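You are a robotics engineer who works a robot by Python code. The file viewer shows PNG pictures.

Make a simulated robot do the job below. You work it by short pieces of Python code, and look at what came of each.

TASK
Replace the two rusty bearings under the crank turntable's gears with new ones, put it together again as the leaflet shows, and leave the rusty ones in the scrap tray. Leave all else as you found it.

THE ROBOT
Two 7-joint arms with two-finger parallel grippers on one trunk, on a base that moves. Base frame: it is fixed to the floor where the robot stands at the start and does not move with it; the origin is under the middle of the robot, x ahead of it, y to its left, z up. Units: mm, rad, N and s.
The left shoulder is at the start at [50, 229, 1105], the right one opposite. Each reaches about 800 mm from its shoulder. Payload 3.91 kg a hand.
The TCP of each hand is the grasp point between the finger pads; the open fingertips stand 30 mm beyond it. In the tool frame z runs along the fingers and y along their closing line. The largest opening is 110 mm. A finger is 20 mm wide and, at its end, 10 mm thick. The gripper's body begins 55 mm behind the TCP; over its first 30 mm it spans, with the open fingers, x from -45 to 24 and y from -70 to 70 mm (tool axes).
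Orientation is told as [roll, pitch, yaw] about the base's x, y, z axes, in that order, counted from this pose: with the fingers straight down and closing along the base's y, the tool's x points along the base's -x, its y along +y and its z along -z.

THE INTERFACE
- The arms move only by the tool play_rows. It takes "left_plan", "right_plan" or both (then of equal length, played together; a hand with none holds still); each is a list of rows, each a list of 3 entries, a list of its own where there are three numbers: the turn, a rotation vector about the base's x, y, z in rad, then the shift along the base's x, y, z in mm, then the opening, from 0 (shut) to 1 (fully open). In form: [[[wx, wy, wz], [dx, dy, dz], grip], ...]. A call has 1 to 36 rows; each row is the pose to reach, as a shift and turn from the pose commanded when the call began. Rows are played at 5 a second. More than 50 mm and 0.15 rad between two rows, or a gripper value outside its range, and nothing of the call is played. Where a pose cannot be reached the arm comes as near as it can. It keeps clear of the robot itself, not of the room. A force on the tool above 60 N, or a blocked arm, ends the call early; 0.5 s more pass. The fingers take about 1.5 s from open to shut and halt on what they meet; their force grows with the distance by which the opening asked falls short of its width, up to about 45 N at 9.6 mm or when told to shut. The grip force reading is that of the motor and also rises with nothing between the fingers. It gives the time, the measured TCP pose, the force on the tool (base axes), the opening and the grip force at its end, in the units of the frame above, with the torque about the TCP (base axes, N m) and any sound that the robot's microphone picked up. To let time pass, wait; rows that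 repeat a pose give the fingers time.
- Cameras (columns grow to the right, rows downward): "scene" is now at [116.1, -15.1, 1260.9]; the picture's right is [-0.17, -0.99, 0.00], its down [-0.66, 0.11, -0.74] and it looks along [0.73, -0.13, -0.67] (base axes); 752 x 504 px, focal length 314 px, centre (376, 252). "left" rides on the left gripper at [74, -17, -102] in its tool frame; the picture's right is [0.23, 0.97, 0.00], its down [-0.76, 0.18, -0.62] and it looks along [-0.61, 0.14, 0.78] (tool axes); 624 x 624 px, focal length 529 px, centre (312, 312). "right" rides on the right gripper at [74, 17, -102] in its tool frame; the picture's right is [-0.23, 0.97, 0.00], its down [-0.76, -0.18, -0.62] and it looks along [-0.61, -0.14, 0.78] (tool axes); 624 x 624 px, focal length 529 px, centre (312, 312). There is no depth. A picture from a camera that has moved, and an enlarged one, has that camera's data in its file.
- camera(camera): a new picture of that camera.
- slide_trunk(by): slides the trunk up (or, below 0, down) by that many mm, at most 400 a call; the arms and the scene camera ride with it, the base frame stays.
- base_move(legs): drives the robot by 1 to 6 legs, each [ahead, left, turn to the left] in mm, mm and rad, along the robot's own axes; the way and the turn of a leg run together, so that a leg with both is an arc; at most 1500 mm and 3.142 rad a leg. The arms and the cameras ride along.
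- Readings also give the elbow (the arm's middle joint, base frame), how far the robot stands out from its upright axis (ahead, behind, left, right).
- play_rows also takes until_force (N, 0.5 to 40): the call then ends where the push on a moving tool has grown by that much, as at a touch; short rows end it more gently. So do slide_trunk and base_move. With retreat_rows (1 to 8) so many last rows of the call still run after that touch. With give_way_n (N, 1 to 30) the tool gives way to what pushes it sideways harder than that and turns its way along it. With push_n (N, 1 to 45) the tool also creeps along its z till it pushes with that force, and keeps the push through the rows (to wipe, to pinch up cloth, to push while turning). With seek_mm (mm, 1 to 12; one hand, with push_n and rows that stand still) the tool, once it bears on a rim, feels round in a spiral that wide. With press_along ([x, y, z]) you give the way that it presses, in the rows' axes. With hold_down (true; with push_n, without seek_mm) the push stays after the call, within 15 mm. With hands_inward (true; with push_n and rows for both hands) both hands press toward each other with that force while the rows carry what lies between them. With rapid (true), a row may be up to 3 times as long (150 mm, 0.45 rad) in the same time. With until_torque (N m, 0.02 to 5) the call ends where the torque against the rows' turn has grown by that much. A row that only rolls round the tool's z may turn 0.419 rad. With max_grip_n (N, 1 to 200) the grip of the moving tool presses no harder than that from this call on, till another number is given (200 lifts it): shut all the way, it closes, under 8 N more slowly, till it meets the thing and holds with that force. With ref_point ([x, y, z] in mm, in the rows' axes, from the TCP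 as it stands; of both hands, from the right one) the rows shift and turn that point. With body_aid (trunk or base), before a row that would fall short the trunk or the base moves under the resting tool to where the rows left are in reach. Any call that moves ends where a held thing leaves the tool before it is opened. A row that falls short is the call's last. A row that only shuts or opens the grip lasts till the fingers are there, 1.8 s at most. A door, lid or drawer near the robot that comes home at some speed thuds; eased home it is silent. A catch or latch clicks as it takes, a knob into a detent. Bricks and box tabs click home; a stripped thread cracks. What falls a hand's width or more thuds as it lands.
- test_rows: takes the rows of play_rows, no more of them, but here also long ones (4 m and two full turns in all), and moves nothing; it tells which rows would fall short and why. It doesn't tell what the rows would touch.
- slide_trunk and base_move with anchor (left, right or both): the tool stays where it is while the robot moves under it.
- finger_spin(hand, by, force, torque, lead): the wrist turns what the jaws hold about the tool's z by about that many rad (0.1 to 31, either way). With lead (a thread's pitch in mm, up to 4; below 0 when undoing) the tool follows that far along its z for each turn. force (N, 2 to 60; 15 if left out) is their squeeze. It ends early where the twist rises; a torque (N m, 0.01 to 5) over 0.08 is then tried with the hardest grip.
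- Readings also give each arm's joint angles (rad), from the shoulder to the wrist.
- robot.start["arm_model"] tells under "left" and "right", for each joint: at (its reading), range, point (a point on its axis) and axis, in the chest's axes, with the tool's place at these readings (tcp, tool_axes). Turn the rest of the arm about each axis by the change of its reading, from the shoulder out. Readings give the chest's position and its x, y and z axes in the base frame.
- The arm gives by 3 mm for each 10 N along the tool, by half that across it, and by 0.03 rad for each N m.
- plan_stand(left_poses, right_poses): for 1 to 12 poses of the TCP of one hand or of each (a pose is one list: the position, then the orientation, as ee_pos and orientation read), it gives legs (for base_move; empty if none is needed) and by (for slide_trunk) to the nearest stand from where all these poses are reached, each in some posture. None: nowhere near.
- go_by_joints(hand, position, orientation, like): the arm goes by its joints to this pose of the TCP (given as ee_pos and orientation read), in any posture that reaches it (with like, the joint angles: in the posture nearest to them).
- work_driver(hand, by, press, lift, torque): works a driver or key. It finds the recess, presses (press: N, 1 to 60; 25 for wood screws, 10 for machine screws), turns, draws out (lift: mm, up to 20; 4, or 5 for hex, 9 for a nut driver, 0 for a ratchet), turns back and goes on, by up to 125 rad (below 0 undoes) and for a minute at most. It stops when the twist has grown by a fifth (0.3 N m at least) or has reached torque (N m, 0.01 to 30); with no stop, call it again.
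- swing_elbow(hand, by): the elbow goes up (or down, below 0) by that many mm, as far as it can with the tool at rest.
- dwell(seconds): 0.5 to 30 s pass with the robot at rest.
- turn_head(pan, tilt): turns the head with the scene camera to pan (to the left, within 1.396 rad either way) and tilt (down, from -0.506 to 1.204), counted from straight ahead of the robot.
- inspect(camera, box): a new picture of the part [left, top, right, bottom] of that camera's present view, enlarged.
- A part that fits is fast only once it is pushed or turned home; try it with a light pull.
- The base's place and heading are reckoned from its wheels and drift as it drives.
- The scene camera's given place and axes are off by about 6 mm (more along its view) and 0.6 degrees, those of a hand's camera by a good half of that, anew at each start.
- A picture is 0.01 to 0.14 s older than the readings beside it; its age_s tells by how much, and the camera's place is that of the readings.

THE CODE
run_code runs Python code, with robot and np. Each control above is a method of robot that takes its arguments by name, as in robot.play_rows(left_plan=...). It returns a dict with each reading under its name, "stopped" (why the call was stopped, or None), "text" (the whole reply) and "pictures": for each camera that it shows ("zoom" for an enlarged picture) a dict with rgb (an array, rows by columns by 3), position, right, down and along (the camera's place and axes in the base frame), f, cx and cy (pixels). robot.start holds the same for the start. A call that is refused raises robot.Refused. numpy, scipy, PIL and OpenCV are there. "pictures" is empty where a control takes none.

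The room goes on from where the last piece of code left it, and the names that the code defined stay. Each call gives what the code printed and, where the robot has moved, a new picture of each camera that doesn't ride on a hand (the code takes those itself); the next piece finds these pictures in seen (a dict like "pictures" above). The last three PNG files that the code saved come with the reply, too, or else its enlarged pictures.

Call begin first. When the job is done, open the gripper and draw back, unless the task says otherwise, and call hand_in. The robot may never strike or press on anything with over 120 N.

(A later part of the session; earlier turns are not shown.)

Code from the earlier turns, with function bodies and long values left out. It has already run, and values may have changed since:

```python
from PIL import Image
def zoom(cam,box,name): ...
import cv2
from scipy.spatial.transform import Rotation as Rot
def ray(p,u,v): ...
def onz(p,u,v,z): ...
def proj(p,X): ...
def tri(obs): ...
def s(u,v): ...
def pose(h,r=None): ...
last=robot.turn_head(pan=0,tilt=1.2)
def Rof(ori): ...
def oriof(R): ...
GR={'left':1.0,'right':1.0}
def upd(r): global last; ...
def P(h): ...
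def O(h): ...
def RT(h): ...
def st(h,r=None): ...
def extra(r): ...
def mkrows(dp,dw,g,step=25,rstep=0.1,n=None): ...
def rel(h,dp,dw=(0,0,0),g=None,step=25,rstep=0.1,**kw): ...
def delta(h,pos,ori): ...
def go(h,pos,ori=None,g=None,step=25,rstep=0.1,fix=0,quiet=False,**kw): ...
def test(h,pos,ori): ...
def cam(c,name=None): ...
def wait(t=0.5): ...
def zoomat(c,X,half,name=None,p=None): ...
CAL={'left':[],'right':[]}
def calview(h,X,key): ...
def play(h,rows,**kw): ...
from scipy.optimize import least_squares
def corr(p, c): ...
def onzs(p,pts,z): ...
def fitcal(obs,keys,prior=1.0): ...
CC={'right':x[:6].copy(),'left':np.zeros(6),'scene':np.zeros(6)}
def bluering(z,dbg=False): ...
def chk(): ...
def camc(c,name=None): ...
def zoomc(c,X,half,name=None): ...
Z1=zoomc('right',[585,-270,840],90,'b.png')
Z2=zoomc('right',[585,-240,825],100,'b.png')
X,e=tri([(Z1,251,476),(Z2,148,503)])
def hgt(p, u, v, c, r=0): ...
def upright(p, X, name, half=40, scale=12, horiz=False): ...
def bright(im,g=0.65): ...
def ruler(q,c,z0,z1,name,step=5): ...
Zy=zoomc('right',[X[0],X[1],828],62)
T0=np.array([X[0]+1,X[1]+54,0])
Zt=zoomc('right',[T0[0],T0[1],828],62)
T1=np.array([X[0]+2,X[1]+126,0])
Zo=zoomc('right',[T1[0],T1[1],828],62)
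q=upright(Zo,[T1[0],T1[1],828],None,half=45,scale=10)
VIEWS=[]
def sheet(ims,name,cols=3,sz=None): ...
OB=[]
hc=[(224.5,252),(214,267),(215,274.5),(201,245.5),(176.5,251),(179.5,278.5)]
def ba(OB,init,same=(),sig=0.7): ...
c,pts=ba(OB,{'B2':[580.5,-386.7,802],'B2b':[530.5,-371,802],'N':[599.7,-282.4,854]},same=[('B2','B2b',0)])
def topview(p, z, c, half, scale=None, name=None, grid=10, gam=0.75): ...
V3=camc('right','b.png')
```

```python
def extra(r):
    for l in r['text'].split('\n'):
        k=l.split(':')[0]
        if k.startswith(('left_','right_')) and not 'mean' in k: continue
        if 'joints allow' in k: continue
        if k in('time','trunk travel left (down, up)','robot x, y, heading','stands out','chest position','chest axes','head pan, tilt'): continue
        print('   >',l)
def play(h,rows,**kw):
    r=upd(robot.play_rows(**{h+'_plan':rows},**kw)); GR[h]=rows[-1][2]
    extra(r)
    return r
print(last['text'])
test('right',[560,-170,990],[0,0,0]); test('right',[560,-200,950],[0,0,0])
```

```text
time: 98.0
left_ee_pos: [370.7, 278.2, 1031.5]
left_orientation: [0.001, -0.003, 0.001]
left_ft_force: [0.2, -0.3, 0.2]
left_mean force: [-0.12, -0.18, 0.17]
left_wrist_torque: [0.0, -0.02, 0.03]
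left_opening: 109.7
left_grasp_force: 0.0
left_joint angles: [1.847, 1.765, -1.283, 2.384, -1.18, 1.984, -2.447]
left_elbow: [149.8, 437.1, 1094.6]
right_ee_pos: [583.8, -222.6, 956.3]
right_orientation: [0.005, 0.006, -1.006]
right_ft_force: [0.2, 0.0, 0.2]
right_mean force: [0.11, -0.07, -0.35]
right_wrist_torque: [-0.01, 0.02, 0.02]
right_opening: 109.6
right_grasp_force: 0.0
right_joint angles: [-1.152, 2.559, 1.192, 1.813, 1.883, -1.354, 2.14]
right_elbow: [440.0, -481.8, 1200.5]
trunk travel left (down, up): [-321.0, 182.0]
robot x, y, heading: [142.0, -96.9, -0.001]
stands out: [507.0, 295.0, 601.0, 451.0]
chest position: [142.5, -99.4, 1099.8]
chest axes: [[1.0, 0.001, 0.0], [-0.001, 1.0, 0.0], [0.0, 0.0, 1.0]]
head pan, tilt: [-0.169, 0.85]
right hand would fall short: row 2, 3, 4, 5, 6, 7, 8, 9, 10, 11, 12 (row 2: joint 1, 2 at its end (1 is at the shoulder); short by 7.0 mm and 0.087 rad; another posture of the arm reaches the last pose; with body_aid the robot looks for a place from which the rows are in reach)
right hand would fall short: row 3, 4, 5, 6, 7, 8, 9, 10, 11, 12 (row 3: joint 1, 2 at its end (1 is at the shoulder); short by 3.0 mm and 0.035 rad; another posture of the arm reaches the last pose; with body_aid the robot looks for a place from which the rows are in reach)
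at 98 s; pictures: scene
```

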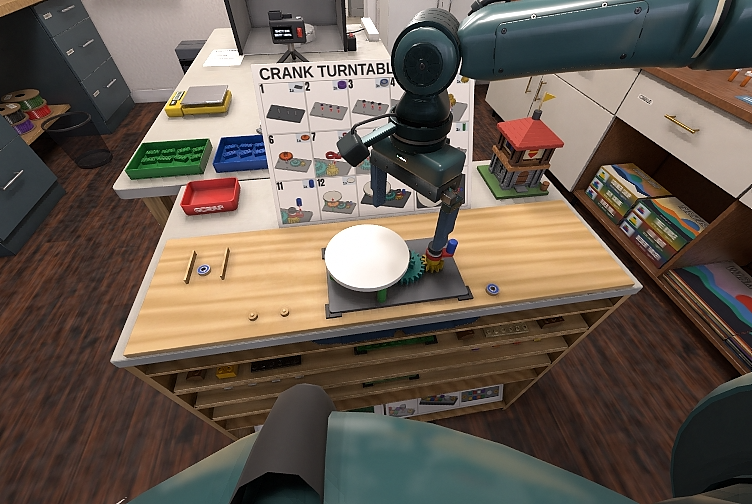

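```python
AM=robot.start['arm_model']
def fk(h,q,chest=None):
    m=AM[h]; R=np.eye(3); t=np.zeros(3); el=None
    for i in range(7):
        a=np.array(m['axis'][i]);a/=np.linalg.norm(a); p=np.array(m['point'][i])
        if i==3: el=R@p+t
        Ri=Rot.from_rotvec(a*(q[i]-m['at'][i])).as_matrix()
        t=t+R@(p-Ri@p); R=R@Ri
    c=np.array(last['chest position']) if chest is None else chest
    return R@np.array(m['tcp'])+t+c, R@np.array(m['tool_axes']).T, el+c
def Q(h): return np.array(last[h+'_joint angles'])
print(fk('right',Q('right')),RT('right'))
def ik(h,pos,ori,q0,chest=None,w=1.0):
    rg=np.array(AM[h]['range']); mid=rg.mean(1); hw=(rg[:,1]-rg[:,0])/2; Rg=Rof(ori)
    def res(q):
        p,R,e=fk(h,q,chest)
        return np.r_[(p-pos),200*Rot.from_matrix(R@Rg.T).as_rotvec(),w*((q-mid)/hw)**3]
    s=least_squares(res,np.clip(q0,rg[:,0]+1e-3,rg[:,1]-1e-3),bounds=(rg[:,0],rg[:,1]))
    return s.x,np.linalg.norm(s.fun[:6]),np.minimum(s.x-rg[:,0],rg[:,1]-s.x).min(),fk(h,s.x,chest)[2]
for q0 in ([1.9,0.6,-1.7,1.8,1.8,-1.4,0.5],[1.9,0.6,1.5,1.8,1.3,1.7,0.5],[1.9,0.6,-1.7,1.8,-1.3,1.4,0.5]):
  print(q0)
  for pos in ([598,-282,850],[598,-162,850],[545,36,830],[530,-372,830],[650,-480,830],[420,-450,1000]):
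    q,e,m,el=ik('right',np.array(pos),[0,0,0],np.array(q0)); print(pos,q,round(e,1),round(m,2),el)
```

```text
(array([ 584.291, -223.406,  956.127]), array([[-0.532,  0.846,  0.001],
       [ 0.846,  0.532,  0.008],
       [ 0.006,  0.005, -1.   ]]), array([ 441.308, -483.44 , 1202.397])) [[-0.535  0.845  0.001]
 [ 0.845  0.535  0.008]
 [ 0.006  0.005 -1.   ]]
[1.9, 0.6, -1.7, 1.8, 1.8, -1.4, 0.5]
[598, -282, 850] [ 1.508  0.761 -1.678  1.791  1.492 -1.434  1.039] 0.0 0.57 [ 430.071 -527.715 1082.553]
[598, -162, 850] [ 1.538  0.417 -1.716  1.654  1.527 -1.415  1.243] 0.0 0.59 [ 483.587 -435.982 1087.221]
[545, 36, 830] [ 1.434 -0.166 -1.673  1.279  1.463 -1.456  1.458] 0.0 0.24 [ 491.792 -257.655 1056.401]
[530, -372, 830] [ 1.329  1.128 -1.56   2.055  1.381 -1.436  0.94 ] 0.0 0.46 [ 338.932 -599.935 1063.879]
[650, -480, 830] [ 1.363  1.012 -1.519  1.421  1.48  -1.432  0.412] 0.0 0.58 [ 370.03  -580.631 1063.372]
[420, -450, 1000] [ 0.342  1.997 -0.172  2.346  1.994 -1.429  0.635] 0.0 0.17 [ 169.07  -612.018 1224.214]
[1.9, 0.6, 1.5, 1.8, 1.3, 1.7, 0.5]
[598, -282, 850] [ 2.048 -0.401  2.566  1.577  1.066  1.082  2.372] 66.7 0.0 [ 457.391 -217.377 1218.009]
[598, -162, 850] [ 1.73  -0.401  2.566  0.767  0.847  1.516  3.002] 126.3 0.0 [ 481.075 -217.377 1129.208]
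[545, 36, 830] [ 1.303 -0.401  2.566  0.035  1.011  1.577  3.002] 200.5 0.0 [ 467.384 -217.377 1007.175]
[530, -372, 830] [ 2.132 -0.401  2.566  2.013  1.301  0.796  1.917] 21.2 0.0 [ 446.553 -217.377 1239.792]
[650, -480, 830] [ 1.786 -0.267  2.166  1.421  1.25   1.088  2.131] 0.0 0.13 [ 491.193 -262.583 1153.822]
[420, -450, 1000] [ 1.463 -0.401  1.11   2.302  1.35   2.007  1.221] 33.8 0.0 [ 484.06  -223.748 1077.223]
[1.9, 0.6, -1.7, 1.8, -1.3, 1.4, 0.5]
[598, -282, 850] [ 1.559  0.755 -1.745  1.791 -1.62   1.395 -2.101] 0.0 0.61 [ 431.548 -526.59  1093.425]
[598, -162, 850] [ 1.589  0.409 -1.781  1.654 -1.571  1.367 -1.898] 0.0 0.64 [ 484.673 -433.747 1100.785]
[545, 36, 830] [ 1.483 -0.173 -1.733  1.279 -1.612  1.406 -1.68 ] 0.0 0.23 [ 493.031 -255.846 1070.125]
[530, -372, 830] [ 1.397  1.127 -1.64   2.055 -1.744  1.407 -2.197] 0.0 0.46 [ 340.942 -599.828 1072.31 ]
[650, -480, 830] [ 1.44   1.012 -1.632  1.42  -1.615  1.39  -2.727] 0.0 0.28 [ 372.037 -580.603 1074.819]
[420, -450, 1000] [ 0.36   1.956 -0.169  2.346 -1.166  1.469 -2.49 ] 0.0 0.17 [ 171.008 -616.949 1212.691]
at 98 s; pictures: none, as the robot has not moved
```

```python
go('right',[480,-470,1000],[0,0,0],step=30,rstep=0.12); print(Q('right'))
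q,e,m,el=ik('right',np.array([480,-480,980]),[0,0,0],np.array([1.4,1.2,-1.5,2,1.5,-1.4,0.8]))
print(q,e,m,el)
qa=Q('right'); 
for qq in (q,np.array([1.4,1.35,-1.55,2.1,1.65,-1.4,0.6])):
    print([np.round(fk('right',qa+(qq-qa)*t)[0]).tolist() for t in np.linspace(0,1,6)])
```

```text
right pos [477.9, -467.7, 998.8] ori [-0.002, -0.007, -0.008] F [-0.4, 0.3, -0.1] T [-0.05, 0.02, 0.0] open 109.6 gf 0.1 stop: None
[-0.583  1.691  0.838  2.135  1.787 -1.723  0.667]
[ 1.577  1.508 -1.334  2.12   1.7   -1.777  0.626] 0.004385137531127528 0.22997617201060416 [ 230.784 -635.505 1105.969]
[[478.0, -468.0, 998.0], [471.0, -486.0, 996.0], [467.0, -493.0, 989.0], [468.0, -492.0, 983.0], [474.0, -485.0, 979.0], [480.0, -480.0, 980.0]]
[[478.0, -468.0, 998.0], [474.0, -479.0, 969.0], [475.0, -470.0, 937.0], [481.0, -447.0, 907.0], [489.0, -419.0, 884.0], [494.0, -402.0, 866.0]]
at 100 s; pictures: scene
```

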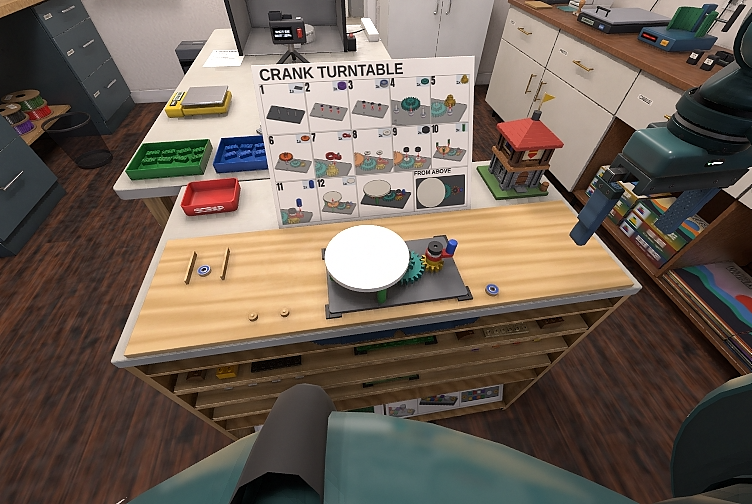

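```python
q,e,m,el=ik('right',np.array([520,-450,980]),[0,0,0],np.array([1.6,1.2,-1.5,2,1.5,-1.4,0.8])); print(q,el)
r=upd(robot.go_by_joints(hand='right',position=[520,-450,980],orientation=[0,0,0],like=q.tolist())); extra(r); st('right'); print(Q('right'))
go('left',[600,130,950],[0,0,0],step=30); print(Q('left')); wait()
p=cam('left','a.png')
```

```text
[ 1.813  1.339 -1.611  2.025  1.708 -1.722  0.696] [ 279.935 -624.514 1122.009]
right pos [521.1, -449.6, 980.6] ori [0.004, -0.002, 0.0] F [0.3, -1.0, 0.3] T [-0.01, 0.0, 0.0] open 109.6 gf 0.1 stop: None
[-1.176  1.815  1.426  2.007  1.761 -1.742  0.693]
left pos [600.2, 130.1, 951.8] ori [0.0, 0.001, 0.003] F [-0.4, 0.8, -0.2] T [0.02, 0.0, -0.01] open 109.7 gf 0.1 stop: None
[ 1.485  0.855 -1.267  1.792 -1.574  1.817 -2.213]
at 108 s; pictures: scene, a.png
```

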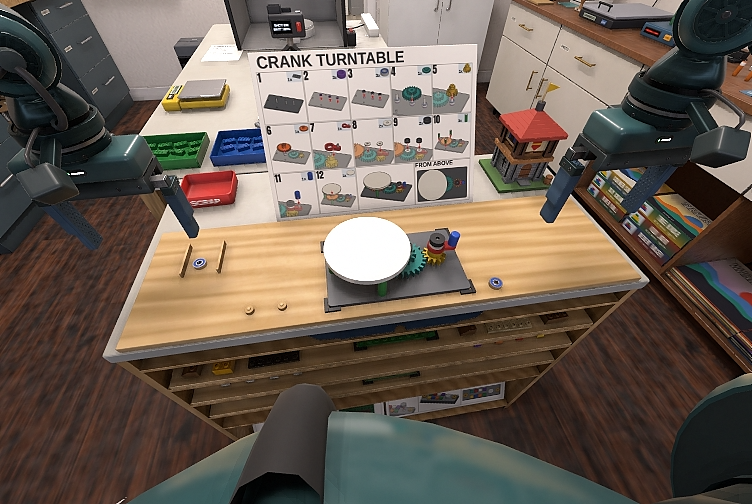

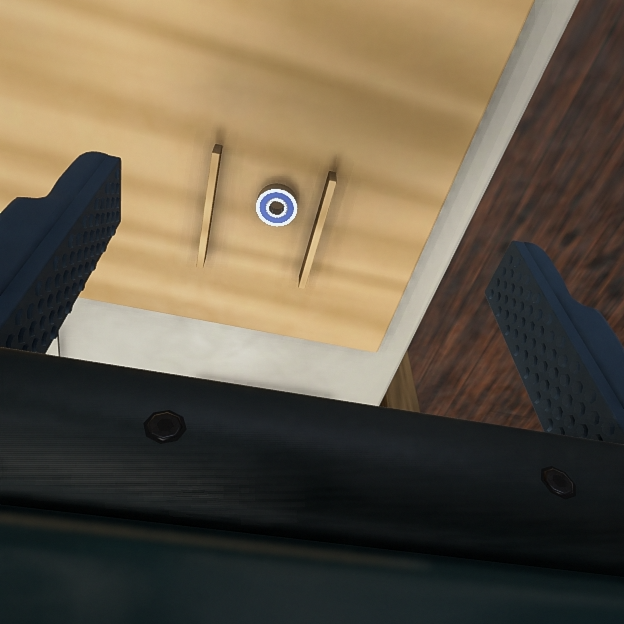

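```python
print(r['text']); print(last['chest position'])
q,e,m,el=ik('right',np.array([520,-380,950]),[0,0,0],np.array([1.5,1.2,-1.5,2,1.5,-1.4,0.8])); print(q,el)
qa=Q('right'); print([np.round(fk('right',qa+(q-qa)*t)[0]).tolist() for t in np.linspace(0,1,7)])
```

```text
time: 105.4
left_ee_pos: [370.6, 278.1, 1031.5]
left_orientation: [0.001, -0.003, 0.001]
left_ft_force: [-0.7, -0.1, 0.3]
left_wrist_torque: [-0.02, -0.01, 0.02]
left_opening: 109.7
left_grasp_force: 0.1
left_joint angles: [1.517, 1.758, -0.916, 2.349, -1.115, 1.977, -2.452]
left_elbow: [148.3, 440.0, 1094.4]
right_ee_pos: [521.1, -449.6, 980.6]
right_orientation: [0.004, -0.002, 0.0]
right_ft_force: [0.3, -1.0, 0.3]
right_wrist_torque: [-0.01, 0.0, 0.0]
right_opening: 109.6
right_grasp_force: 0.1
right_joint angles: [-1.176, 1.815, 1.426, 2.007, 1.761, -1.742, 0.693]
right_elbow: [278.7, -623.9, 1114.3]
trunk travel left (down, up): [-321.0, 182.0]
robot x, y, heading: [142.0, -96.9, -0.001]
stands out: [426.0, 295.0, 602.0, 589.0]
chest position: [140.7, -100.1, 1081.2]
chest axes: [[1.0, 0.001, 0.0], [-0.001, 1.0, 0.0001], [0.0, -0.0001, 1.0]]
head pan, tilt: [-0.169, 0.85]
[141.4, -99.2, 1081.6]
[ 1.846  1.177 -1.686  2.102  1.732 -1.638  0.924] [ 324.062 -606.829 1116.674]
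[[519.0, -451.0, 980.0], [499.0, -493.0, 980.0], [485.0, -504.0, 962.0], [487.0, -481.0, 941.0], [501.0, -435.0, 931.0], [513.0, -393.0, 936.0], [520.0, -380.0, 950.0]]
at 108 s; pictures: none, as the robot has not moved
```

```python
tgt=[520,-370,970]
q,e,m,el=ik('right',np.array(tgt),[0,0,0],np.array([1.5,1.2,-1.5,2,1.5,-1.4,0.8])); print(q,el)
try:
    r=upd(robot.go_by_joints(hand='right',position=tgt,orientation=[0,0,0],like=q.tolist())); extra(r); st('right'); print(Q('right'),last['chest position'])
except robot.Refused as e: print(e)
```

```text
[ 1.922  1.14  -1.708  2.091  1.789 -1.657  0.951] [ 330.69  -601.591 1129.76 ]
right pos [520.0, -369.1, 969.4] ori [0.006, 0.0, -0.001] F [0.2, -0.7, 0.6] T [-0.01, -0.02, 0.0] open 109.6 gf 0.0 stop: None
[-0.7    2.117  0.806  2.091  1.946 -1.391  0.869] [141.4, -99.2, 1081.6]
at 114 s; pictures: scene
```

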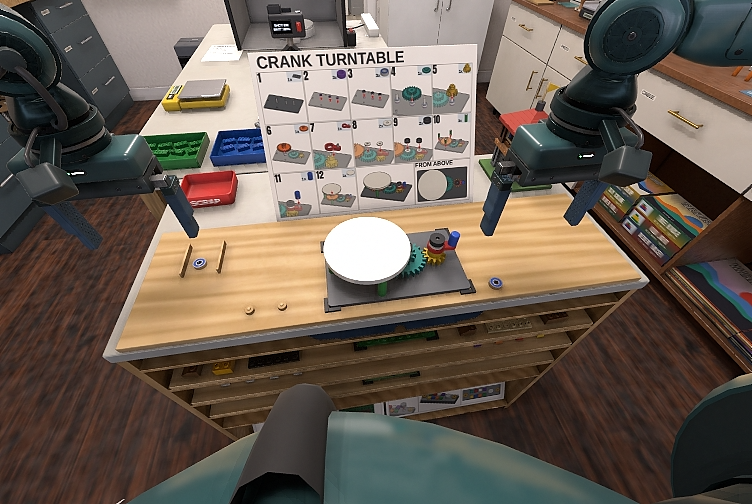

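```python
go('right',[380,-520,960],[0,0,0],step=30); print(Q('right'),last['right_elbow'])
dz=last['chest position'][2]-last['right_elbow'][2]-10
r=upd(robot.swing_elbow(hand='right',by=float(dz))); extra(r); print(Q('right'),last['right_elbow'])
```

```text
right pos [382.8, -522.2, 962.6] ori [-0.001, 0.002, -0.001] F [-0.2, -0.2, 0.0] T [0.03, 0.01, 0.01] open 109.6 gf 0.0 stop: None
[-0.845  1.23   1.269  2.32   1.672 -2.011  0.469] [131.7, -627.0, 1023.1]
   > right hand out of reach, approached as far as the arm can: row 1
[-1.045  1.255  1.44   2.316  1.709 -1.953  0.468] [125.2, -628.1, 1039.3]
at 117 s; pictures: scene
```

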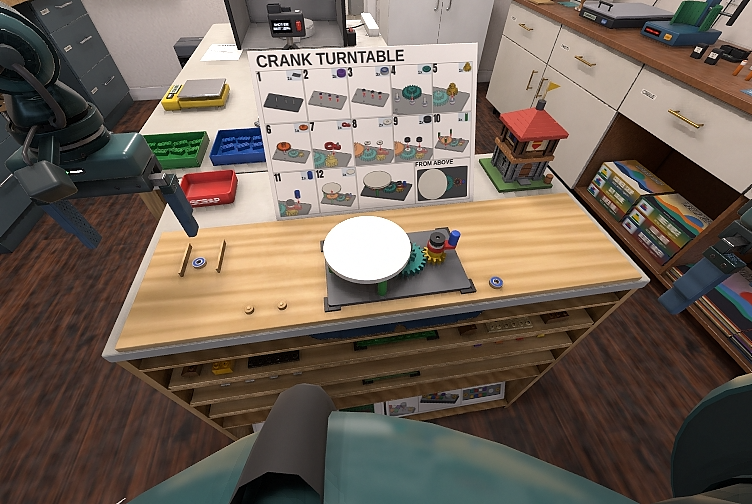

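```python
def show(h): print(h,Q(h),'elbow',last[h+'_elbow'],'chest z',last['chest position'][2])
go('right',[440,-520,930],[0,-0.8,0],step=25); show('right')
r=upd(robot.swing_elbow(hand='right',by=-60)); extra(r); show('right')
go('right',[530,-480,930],[0,-0.8,0],step=15); show('right')
```

```text
> right hand out of reach, approached as far as the arm can: row 8 (row 8: joint 4 at its end (1 is at the shoulder); short by 3.0 mm and 0.052 rad)
right pos [429.8, -521.1, 935.0] ori [0.0, -0.669, -0.002] F [0.2, 0.0, 0.2] T [-0.01, 0.01, -0.02] open 109.6 gf 0.0 stop: None
right [-0.771  0.801  1.169  2.512  1.267 -1.468  0.208] elbow [56.9, -565.9, 932.1] chest z 1081.6
right [-0.461  0.684  1.052  2.512  1.189 -1.712  0.117] elbow [99.6, -539.2, 872.2] chest z 1082.5
right pos [529.0, -482.0, 931.1] ori [-0.006, -0.793, 0.003] F [-0.5, -0.5, -0.6] T [0.0, -0.02, -0.02] open 109.6 gf 0.1 stop: None
right [-0.232  0.878  0.538  2.419  0.899 -1.47   0.37 ] elbow [163.0, -573.8, 894.9] chest z 1082.5
at 122 s; pictures: scene
```

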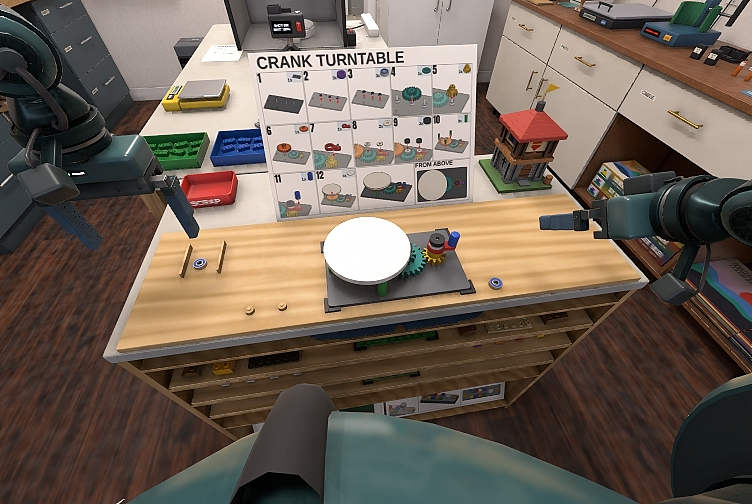

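```python
go('right',[600,-400,940],[0,-0.6,0],step=15); show('right')
go('right',[590,-340,940],[0,0,0],step=15,rstep=0.06); show('right')
```

```text
right pos [600.3, -395.5, 938.4] ori [0.003, -0.602, -0.002] F [0.4, 0.1, -0.1] T [0.01, -0.01, -0.01] open 109.6 gf 0.2 stop: None
right [ 0.555  0.897 -0.271  2.217  0.852 -1.742  0.66 ] elbow [315.8, -566.6, 925.2] chest z 1082.5
right pos [589.5, -343.5, 938.7] ori [-0.002, -0.004, 0.0] F [-0.2, -0.2, -0.5] T [-0.02, 0.05, -0.01] open 109.6 gf 0.1 stop: None
right [ 1.155  0.812 -0.867  1.845  1.381 -2.014  0.888] elbow [402.8, -544.1, 1003.6] chest z 1081.6
at 127 s; pictures: scene
```

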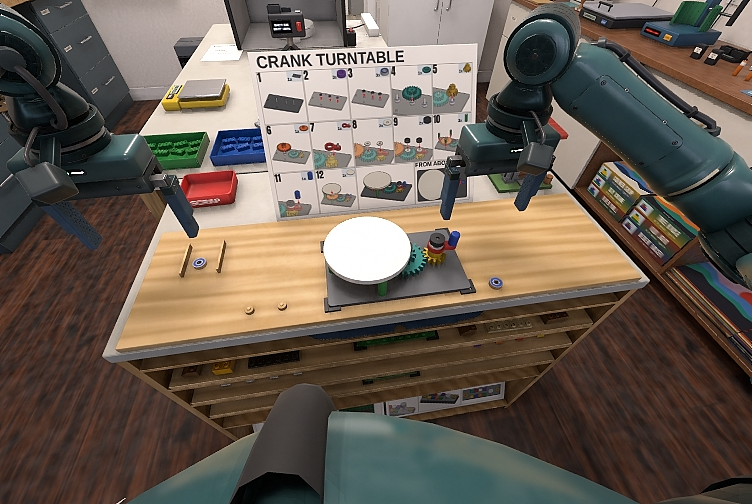

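```python
r=upd(robot.swing_elbow(hand='right',by=100)); extra(r); show('right')
p=cam('left'); B1=onz(p,276,207,801); print(B1)
OL=[]
for pos,ori in [([600,130,920],[0,0,0]),([610,100,900],[0,0,0.8]),([645,90,900],[0,0,1.57]),([660,110,920],[0,0,2.3]),([665,130,930],[0,0,3.0]),([640,130,900],[0,0,2.3]),([640,130,895],[0,0,1.0]),([620,150,895],[0,0,-0.5]),([630,130,900],[0,0.3,0]),([600,110,895],[0,-0.3,0])]:
    go('left',pos,ori,step=20,rstep=0.1,quiet=True); wait()
    if last['stopped']: print(last['stopped']);break
    p=cam('left'); z=zoomat('left',B1,60,p=p); b=bluering(z)
    print(P('left'),O('left'),None if b is None else onz(z,*b[1][0],801))
    if b: OL.append((z,'B1',b[1][0][0]+.5,b[1][0][1]+.5))
    else: break
Image.fromarray(p['rgb']).save('a.png');Image.fromarray(z['rgb']).save('b.png')
```

```text
right [ 1.689  0.941 -1.566  1.845  1.662 -1.646  0.908] elbow [392.2, -566.3, 1102.9] chest z 1079.1
[655.466 124.465 801.   ]
[600.5 131.  919.1] [ 0.    -0.001  0.001] [656.346 124.751 801.   ]
[610.1 100.1 897.3] [-0.002  0.006  0.799] [655.249 121.127 801.   ]
[644.4  90.9 901.1] [0.004 0.001 1.569] [656.496 120.084 801.   ]
[657.7 108.7 917.4] [-0.002 -0.005  2.301] [658.309 120.022 801.   ]
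[668.2 129.  930.5] [-0.001  0.001  2.997] [659.8   120.622 801.   ]
[639.2 132.  901.6] [-0.006  0.003  2.303] [657.579 119.014 801.   ]
[640.3 129.2 897.1] [ 0.006 -0.001  0.997] [656.091 122.626 801.   ]
[618.8 149.5 893.2] [ 0.004  0.002 -0.498] [657.162 126.664 801.   ]
[630.9 130.  899.8] [-0.008  0.297  0.002] [657.174 122.921 801.   ]
[599.5 110.5 895.4] [ 0.006 -0.297  0.001] [655.127 123.234 801.   ]
at 155 s; pictures: scene, a.png, b.png
```

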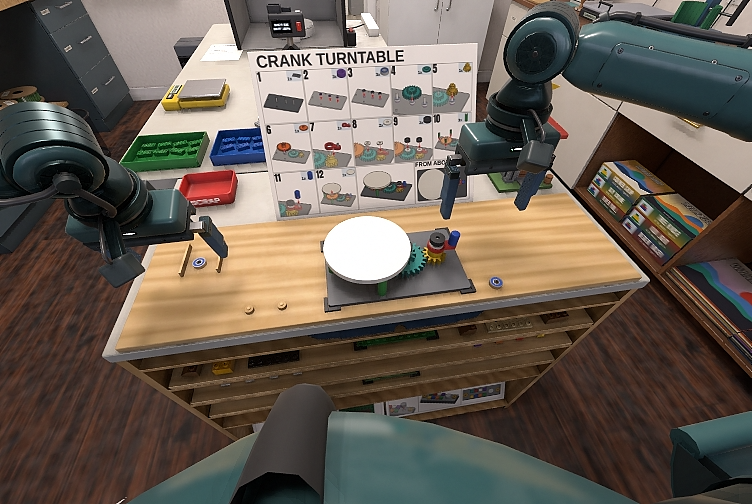

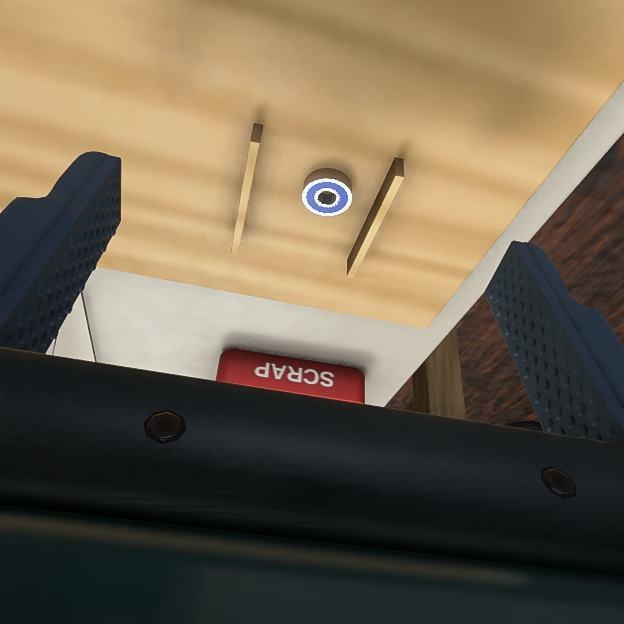

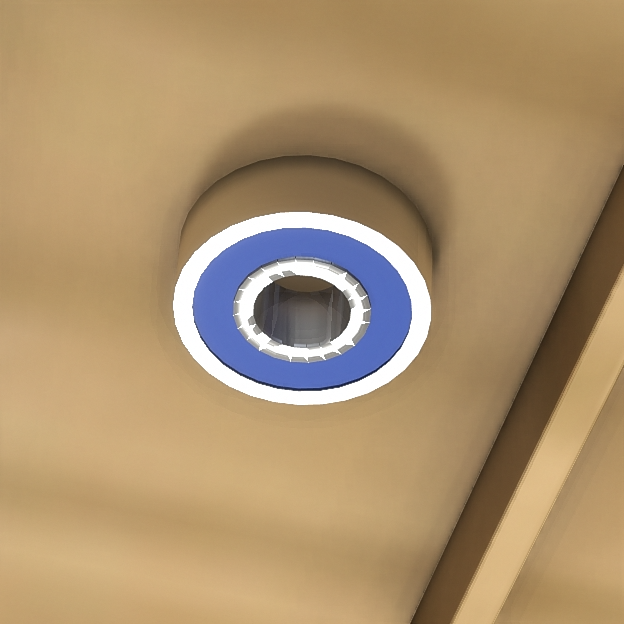

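```python
c,pl=ba(OL,{'B1':[657,122,801]}); CC['left']=c
def grip(h,g,**kw):
    r=play(h,[[[0,0,0],[0,0,0],float(g)]],**kw); return r
go('left',[600,50,860],[0,0,0],step=20,quiet=True); grip('left',0.0); st('left')
go('left',[600,50,840],[0,0,0],step=10,quiet=True); wait()
pl0=cam('left','a.png')
rel('left',[0,0,-25],step=1.5,until_force=3); st('left'); wait(); st('left'); print(last['left_mean force'])
rel('left',[0,0,40],step=15)
go('right',[620,-420,870],[0,0,0],step=20,quiet=True); grip('right',0.0)
go('right',[620,-420,840],[0,0,0],step=10,quiet=True); wait()
pr0=cam('right','b.png')
rel('right',[0,0,-25],step=1.5,until_force=3); st('right'); wait(); st('right'); print(last['right_mean force'])
rel('right',[0,0,40],step=15); show('right')
```

```text
cam [ 0.001  0.    -0.001 -2.162  0.016 -1.828] sd [0.004 0.004 0.004 0.916 1.316 2.195] chi2 13.455638116466453 dof 17
B1 [658.903 122.188 796.604] [0.412 0.294 2.133]
view noise rms 0.4408791678338385
   > left_mean force: [0.0, 0.18, 0.02]
   > right_mean force: [0.03, -0.08, 0.0]
left pos [600.3, 51.2, 860.4] ori [-0.001, -0.005, -0.007] F [-0.5, -0.6, 0.2] T [0.02, 0.0, 0.0] open 0.0 gf 27.2 stop: None
   > stopped in row 15 (left hand): the force on the tool changed by as much as was asked; the commanded pose now lies on the row's line, as far along as the tool got
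left pos [600.8, 48.5, 822.0] ori [0.001, 0.005, 0.004] F [0.7, -0.4, 0.4] T [-0.01, 0.02, 0.0] open 0.0 gf 27.2 stop: stopped in row 15 (left hand): the force on the tool changed by as much as was asked; the commanded pose now lies on the row's line, as far along as the tool got
left pos [601.7, 50.6, 821.3] ori [0.001, 0.005, 0.004] F [0.5, 0.0, 1.0] T [0.01, 0.01, 0.0] open 0.0 gf 27.3 stop: None
[0.06, -0.08, 0.08]
   > left_mean force: [-0.16, -0.24, -0.23]
   > right_mean force: [0.02, 0.15, 0.0]
   > stopped in row 16 (right hand): the force on the tool changed by as much as was asked; the commanded pose now lies on the row's line, as far along as the tool got
right pos [619.4, -419.7, 822.7] ori [0.002, 0.002, 0.001] F [0.6, 0.5, 0.6] T [-0.02, 0.0, -0.01] open 0.0 gf 34.6 stop: stopped in row 16 (right hand): the force on the tool changed by as much as was asked; the commanded pose now lies on the row's line, as far along as the tool got
right pos [617.9, -419.2, 821.6] ori [0.002, 0.002, 0.002] F [0.9, -0.3, 0.4] T [0.01, -0.01, 0.02] open 0.0 gf 35.4 stop: None
[-0.07, -0.31, -0.03]
right [ 1.513  1.035 -1.599  1.676  1.536 -1.497  0.642] elbow [365.3, -584.7, 1075.7] chest z 1086.2
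at 175 s; pictures: scene, a.png, b.png
```

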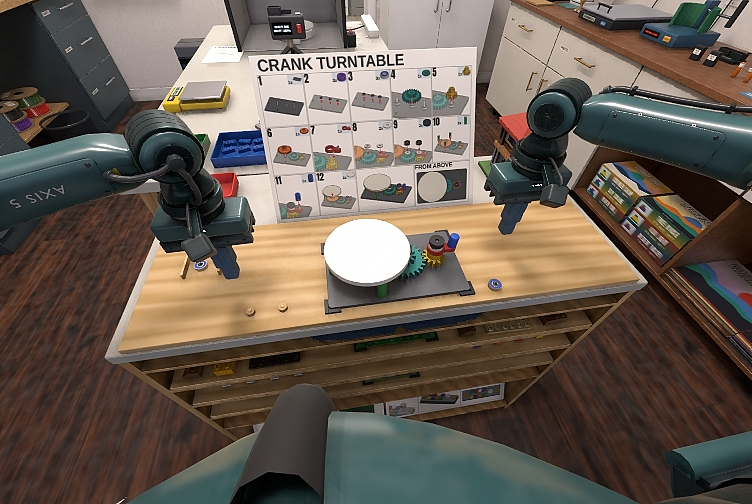

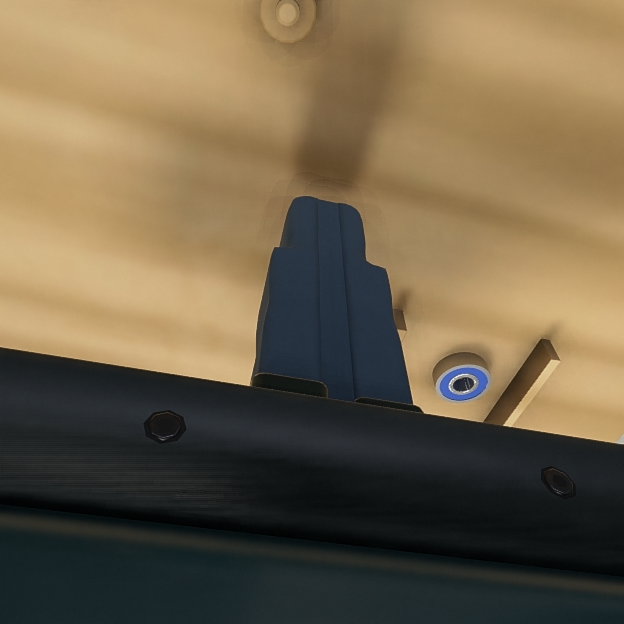

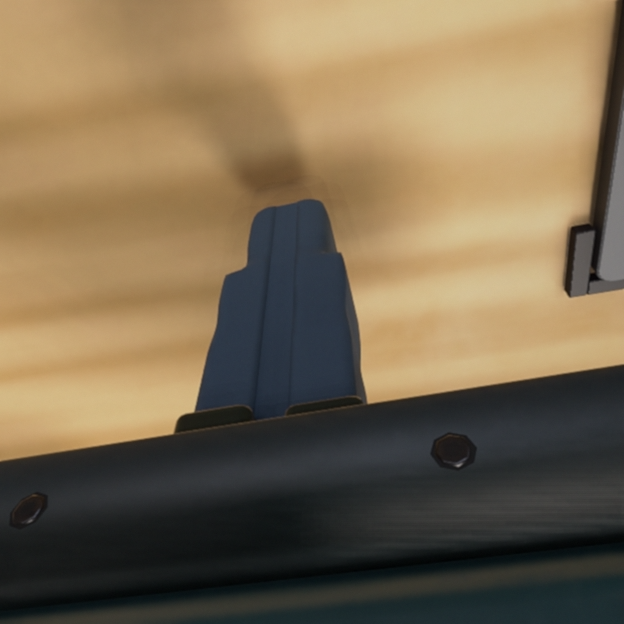

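```python
BZ=791.6
ts=[];Rs=[]
for o in CAL['right']:
    R=Rof(o['O']); z=o['z']
    ts.append(R.T@(z['position']-o['P'])); Rs.append(R.T@np.stack([z['right'],z['down'],z['along']],1))
ts=np.array(ts); print(ts.mean(0),ts.std(0),len(ts)); Rm=Rot.from_matrix(np.array(Rs)).mean().as_matrix(); print(np.round(Rm.T,4))
def ba2(OB,init,zfix,same=(),sig=0.7):
    keys=list(init); ids={}
    for o in OB: ids.setdefault(tuple(np.round(o[0]['position'],0)),len(ids))
    nv=len(ids)
    def res(x):
        out=[]
        for p,k,u,v in OB:
            i=ids[tuple(np.round(p['position'],0))]
            q=corr(p,x[:6]); X=x[6+3*keys.index(k):9+3*keys.index(k)]
            q['position']=q['position']+x[6+3*len(keys)+3*i:9+3*len(keys)+3*i]
            D=(X-q['position'])@q['along']
            out.append((proj(q,X)-[u,v])*D/q['f']/0.15)
        out+= [x[:3]/0.004,x[3:6]/3,x[6+3*len(keys):]/sig]
        for k,zz in zfix.items(): out.append([(x[8+3*keys.index(k)]-zz)/0.4])
        return np.concatenate(out)
    x0=np.r_[np.zeros(6),np.concatenate([init[k] for k in keys]),np.zeros(3*nv)]
    s=least_squares(res,x0,x_scale=np.r_[[.001]*3,np.ones(len(x0)-3)])
    sd=np.sqrt(np.diag(np.linalg.inv(s.jac.T@s.jac)))
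    print('cam',np.round(s.x[:6],4),'sd',np.round(sd[:6],4),'chi2',round(2*s.cost,1),'dof',len(s.fun)-len(s.x))
    for i,k in enumerate(keys): print(k,s.x[6+3*i:9+3*i],sd[6+3*i:9+3*i])
    return s.x[:6],{k:s.x[6+3*i:9+3*i] for i,k in enumerate(keys)}
CC['right'],pr=ba2(OB,{'B2':[580.5,-386.7,802],'B2b':[530.5,-371,802],'N':[599.7,-282.4,854]},{'B2':BZ+7,'B2b':BZ+7})
CC['left'],pl=ba2(OL,{'B1':[657,122,801]},{'B1':BZ+7})
M=np.diag([1.,-1,1])
NOM={'right':(np.array([74.,17,-102]),Rm),'left':(np.array([74.,-17,-102]),M@Rm@np.diag([-1.,1,1]))}
def toolcam(h,p):
    # the picture's camera in the tool frame
    t,R=NOM[h]; q=dict(p); q['position']=t; q['right'],q['down'],q['along']=R[:,0],R[:,1],R[:,2]
    return corr(q,CC[h])
def drawpoly(im,p,pts,col=(255,0,255),closed=True,th=1):
    uv=proj(p,pts)-0.5
    cv2.polylines(im,[np.round(uv*16).astype(np.int32)],closed,col,th,cv2.LINE_AA,4)
def circ(c,r,z=None,n=72):
    a=np.linspace(0,2*np.pi,n,endpoint=False); z=c[2] if z is None else z
    return np.c_[c[0]+r*np.cos(a),c[1]+r*np.sin(a),np.full(n,z)]
ims=[]
for h in ('left','right'):
    q=toolcam(h,pl0); u,v=proj(q,[10,0,20])
    z=robot.inspect(camera=h,box=[int(u-60),int(v-60),int(u+60),int(v+60)])['pictures']['zoom']
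    q=toolcam(h,z); im=bright(z['rgb'],0.6).copy()
    drawpoly(im,q,[[10,-10,30],[10,10,30],[10,10,10],[10,-10,10]]); drawpoly(im,q,[[10,0,30],[10,0,-10]],(0,255,0))
    ims.append(im)
sheet(ims,'a.png',2)
```

```text
[  74.221   18.62  -100.757] [1.226 1.089 0.904] 30
[[-0.228  0.974 -0.001]
 [-0.761 -0.179 -0.623]
 [-0.607 -0.141  0.782]]
cam [ 0.001  0.001  0.003  4.125 -0.658  1.589] sd [0.002 0.002 0.002 0.482 0.635 0.858] chi2 36.4 dof 45
B2 [ 580.591 -386.869  798.468] [0.288 0.3   0.367]
B2b [ 530.474 -371.875  798.803] [0.328 0.311 0.364]
N [ 597.503 -281.835  853.234] [0.289 0.307 0.482]
cam [-0.    -0.    -0.001 -2.158  0.73  -1.756] sd [0.004 0.004 0.004 0.911 1.057 2.194] chi2 14.3 dof 18
B1 [658.744 122.237 798.532] [0.373 0.289 0.393]
at 175 s; pictures: a.png
```

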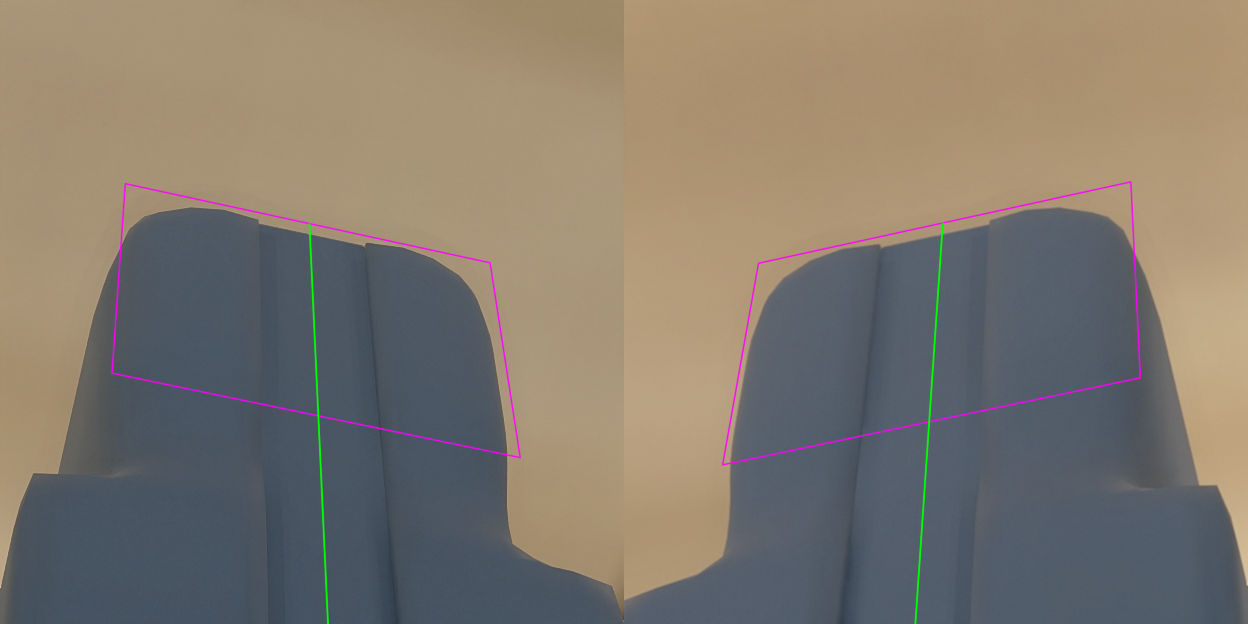

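```python
for o,t in zip(CAL['right'],ts): print(o['O'],o['P'],t)
for h in ('left','right'):
    p=cam(h); print(h,P(h),RT(h).T@(p['position']-P(h)), fk(h,Q(h))[0]-P(h))
```

```text
[0.    0.    0.001] [ 561.1 -391.4  961.2] [  74.781   18.775 -100.2  ]
[0.    0.    0.001] [ 539.3 -419.9  900.2] [  74.181   18.774 -100.3  ]
[ 0.001 -0.001  0.798] [ 571.5 -438.9  901. ] [  74.136   18.08  -101.456]
[ 0.005 -0.002  1.57 ] [ 599.8 -442.   908.6] [  70.813   17.646 -100.455]
[0.    0.001 2.299] [ 630.  -419.5  920. ] [  73.037   17.072 -100.227]
[-0.004  0.001  3.001] [ 640.3 -390.5  930.1] [  74.016   15.894 -102.29 ]
[-0.001  0.     2.199] [ 611.7 -400.3  869.8] [  72.172   17.096 -101.817]
[-0.001 -0.002  1.567] [ 588.  -411.7  862.2] [  71.562   16.227 -100.46 ]
[ 0.303 -0.002  1.573] [ 560.1 -437.6  860.9] [ 73.827  18.197 -99.553]
[-0.001  0.     0.001] [ 521.1 -401.5  898.6] [  74.98    19.673 -101.82 ]
[-0.001  0.002  0.001] [ 521.1 -401.5  898.6] [  75.183   19.773 -101.57 ]
[-0.001  0.002  0.001] [ 526.2 -400.3  898.6] [  74.583   18.174 -100.569]
[-0.001  0.     0.001] [ 521.4 -400.7  899.3] [  72.481   19.272 -100.419]
[-0.001  0.     0.001] [ 522.6 -397.1  897.9] [  75.081   18.773 -102.019]
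[-0.001  0.     0.001] [ 521.9 -401.1  897.7] [ 74.381  19.375 -99.819]
[-0.001  0.002  0.001] [ 520.8 -397.2  898.4] [  73.682   18.773 -100.572]
[-0.001  0.     0.001] [ 520.2 -401.6  897.9] [  73.581   18.672 -101.119]
[-0.001  0.002  0.001] [ 520.1 -401.4  908.1] [  74.684   18.673 -101.07 ]
[-0.001  0.002  0.001] [ 520.3 -400.2  898.1] [ 74.28   20.074 -99.772]
[-0.001  0.     0.001] [ 520.4 -400.2  898.2] [ 74.18   20.074 -99.82 ]
[-0.001  0.002  0.001] [ 520.4 -400.2  898.1] [ 74.38   20.074 -99.772]
[-0.001  0.002  0.001] [ 522.4 -400.8  897.9] [  74.782   18.974 -100.57 ]
[-0.001  0.     0.001] [ 522.5 -400.7  898.9] [  76.382   17.874 -102.018]
[-0.001  0.002  0.001] [ 522.5 -400.7  898.9] [  76.586   17.775 -101.765]
[-0.001  0.002  0.001] [ 523.4 -401.9  901.4] [ 74.779  18.576 -98.969]
[-0.001  0.     0.001] [ 521.4 -401.3  899.8] [  74.881   19.073 -101.519]
[-0.001  0.002  0.001] [ 521.3 -401.3  899.7] [  74.984   19.073 -101.369]
[-0.001  0.002  0.001] [ 520.5 -401.6  899.7] [ 74.077  20.575 -98.973]
[-0.001  0.002  0.001] [ 521.3 -399.8  899.1] [  74.584   19.273 -101.57 ]
[-0.001  0.002  0.001] [ 521.3 -401.   900.2] [  75.584   18.275 -100.867]
left [599.1  49.  861.3] [  74.977  -17.001 -101.443] [ 0.064  0.75  -0.15 ]
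right [ 617.9 -420.9  861.2] [  74.687   19.681 -103.112] [-0.693 -0.116  1.279]
at 175 s; pictures: none, as the robot has not moved
```

```python
def tc(h,p):
    # camera pose from the TCP reading + calibrated mount
    q=toolcam(h,p); R=RT(h)
    q['position']=P(h)+R@q['position']
    for k in('right','down','along'): q[k]=R@q[k]
    return q
DUMMY=dict(f=529.1,cx=312.,cy=312.)
def look(h,name=None): return tc(h,cam(h,name))
def lookat(h,X,half=60,name=None):
    u,v=proj(tc(h,DUMMY),X); u=np.clip(u,half,624-half); v=np.clip(v,half,624-half)
    z=robot.inspect(camera=h,box=[int(u-half),int(v-half),int(u+half),int(v+half)])['pictures']['zoom']
    if name: Image.fromarray(z['rgb']).save(name)
    return tc(h,z)
def fitcirc(W):
    A=np.c_[2*W[:,:2],np.ones(len(W))]; s=np.linalg.lstsq(A,(W[:,:2]**2).sum(1),rcond=None)[0]
    r=np.sqrt(s[2]+s[0]**2+s[1]**2); return s[:2],r,np.std(np.linalg.norm(W[:,:2]-s[:2],axis=1))
def findbearing(h,X,half=70,name=None):
    z=lookat(h,X,half,name); b=bluering(z)
    if b is None: print('no bearing'); return None
    c,r,e=fitcirc(onzs(z,b[2]+.5,X[2])); print('bearing',c,'r',round(r,2),'rel TCP',c-P(h)[:2])
    return np.r_[c,X[2]]
def extra(r):
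    for l in r['text'].split('\n'):
        k=l.split(':')[0]
        if k.startswith(('left_','right_')): continue
        if 'joints allow' in k: continue
        if k in('time','trunk travel left (down, up)','robot x, y, heading','stands out','chest position','chest axes','head pan, tilt'): continue
        print('   >',l)
def st(h,r=None):
    r=r or last
    print(h,'pos',r[h+'_ee_pos'],'ori',r[h+'_orientation'],'F',r.get(h+'_mean force',r[h+'_ft_force']),'T',r[h+'_wrist_torque'],'open',r[h+'_opening'],'gf',r[h+'_grasp_force'])
B1=np.array([658.7,122.2,BZ+7])
go('left',[640,100,880],[0,0,0.8],g=45/110,step=15,quiet=True)
go('left',[658.7,122.2,865],[0,0,1.57],step=15); wait()
B1n=findbearing('left',B1,name='b.png'); p=look('left','a.png')
```

```text
left pos [657.2, 122.6, 863.9] ori [-0.002, 0.0, 1.562] F [-0.2, 0.5, 0.0] T [-0.02, 0.0, 0.02] open 45.2 gf 0.1
bearing [659.591 123.71 ] r 9.3 rel TCP [2.391 1.11 ]
at 180 s; pictures: scene, b.png, a.png
```

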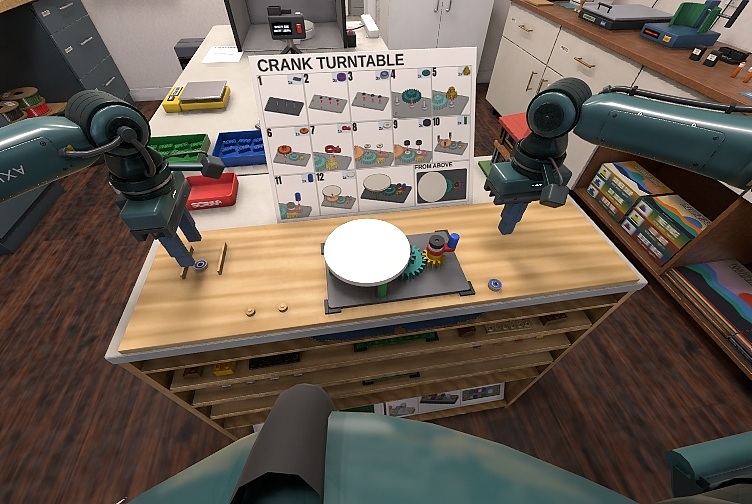

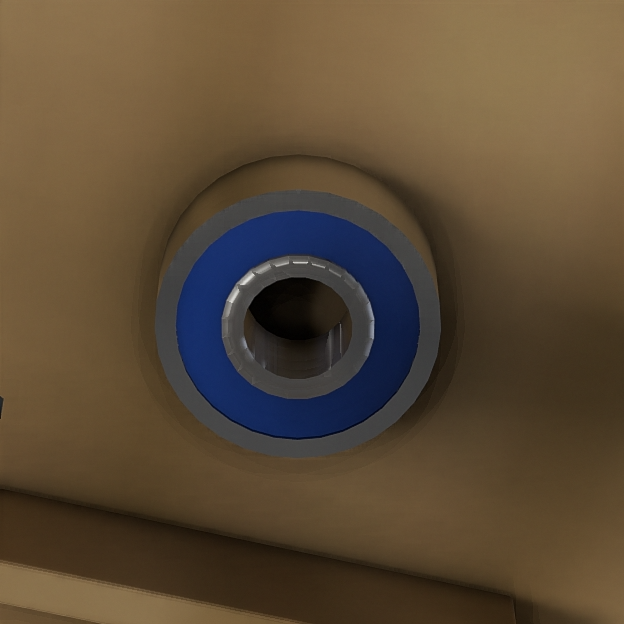

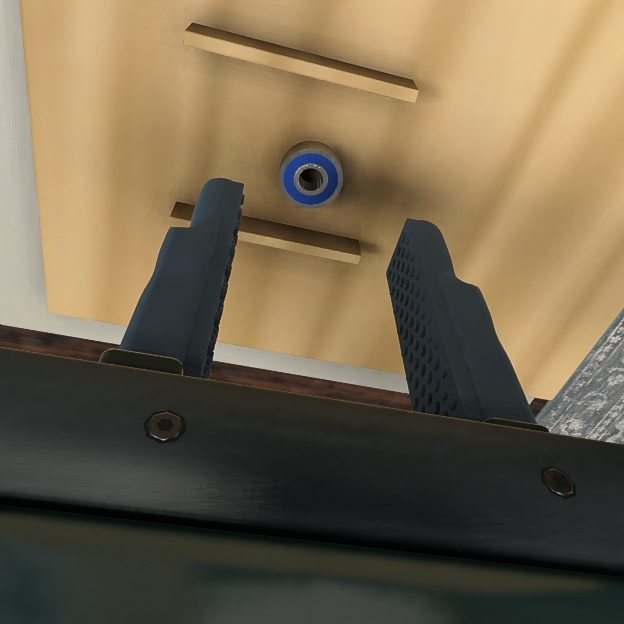

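```python
go('left',[659.3,123.2,840],[0,0,1.57],step=6,until_force=4); wait()
B1n=findbearing('left',B1n)
go('left',[B1n[0],B1n[1],823.0],None,step=3,until_force=4); wait()
B1n=findbearing('left',B1n,name='b.png'); p=look('left','a.png'); st('left')
```

```text
left pos [658.5, 122.5, 841.4] ori [-0.002, 0.002, 1.571] F [0.4, -0.5, -0.6] T [-0.01, -0.01, -0.02] open 45.2 gf 0.1
bearing [659.865 123.659] r 9.29 rel TCP [1.365 1.159]
left pos [660.3, 121.5, 822.6] ori [-0.002, 0.002, 1.571] F [0.4, 0.3, -0.7] T [-0.02, 0.0, 0.0] open 45.2 gf 0.1
bearing [659.544 122.056] r 9.24 rel TCP [-0.656  0.256]
left pos [660.2, 121.8, 823.0] ori [-0.002, 0.002, 1.571] F [0.32, 0.27, -0.11] T [-0.01, -0.01, -0.01] open 45.2 gf 0.2
at 184 s; pictures: scene, b.png, a.png
```

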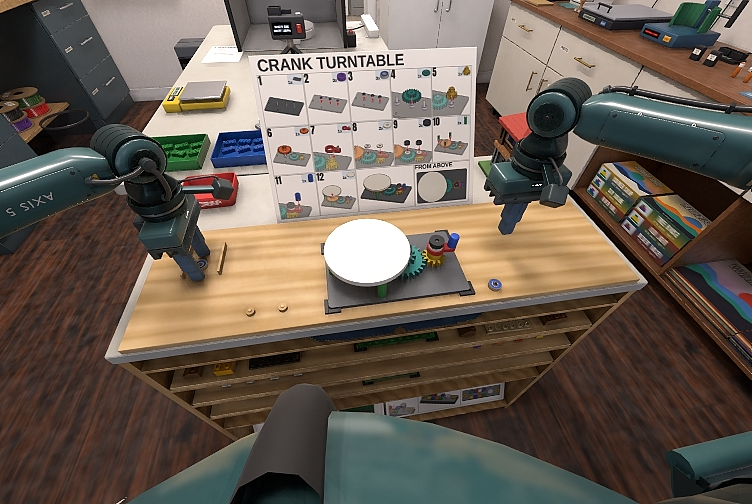

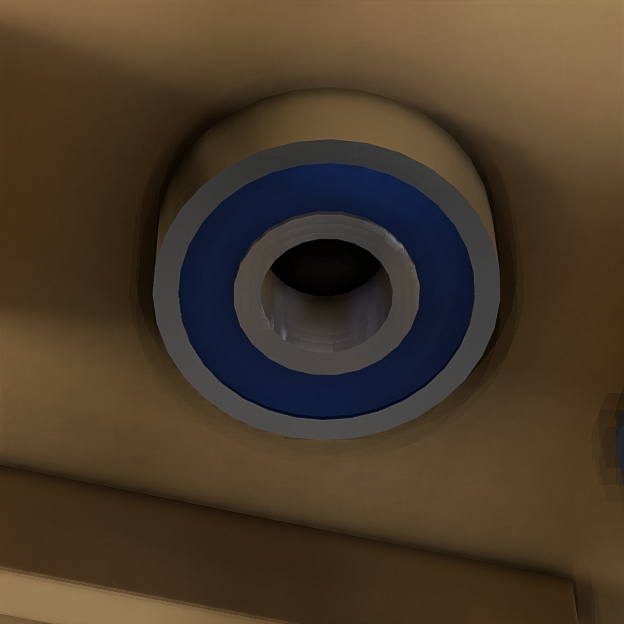

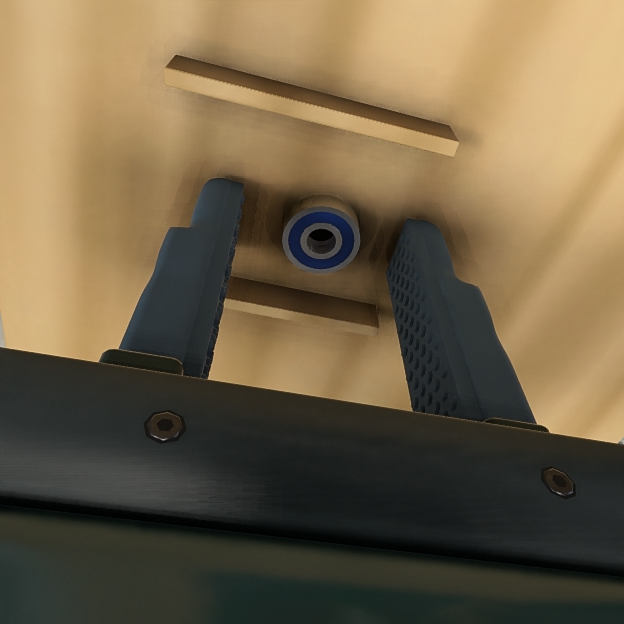

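```python
grip('left',0.0,max_grip_n=20); wait(); st('left')
rel('left',[0,0,15],step=5); rel('left',[0,0,35],step=12); wait(); st('left')
p=look('left','a.png'); findbearing('left',P('left')+[0,0,-24.4],name='b.png')
```

```text
left pos [660.6, 122.6, 823.9] ori [-0.002, 0.002, 1.571] F [0.09, -0.11, 0.31] T [0.01, 0.0, -0.06] open 20.9 gf 15.9
left pos [661.1, 122.6, 872.8] ori [-0.002, 0.002, 1.571] F [-0.14, 0.13, -0.2] T [0.01, 0.03, -0.02] open 20.9 gf 16.8
bearing [661.124 122.639] r 9.22 rel TCP [0.024 0.039]
at 189 s; pictures: scene, a.png, b.png
```

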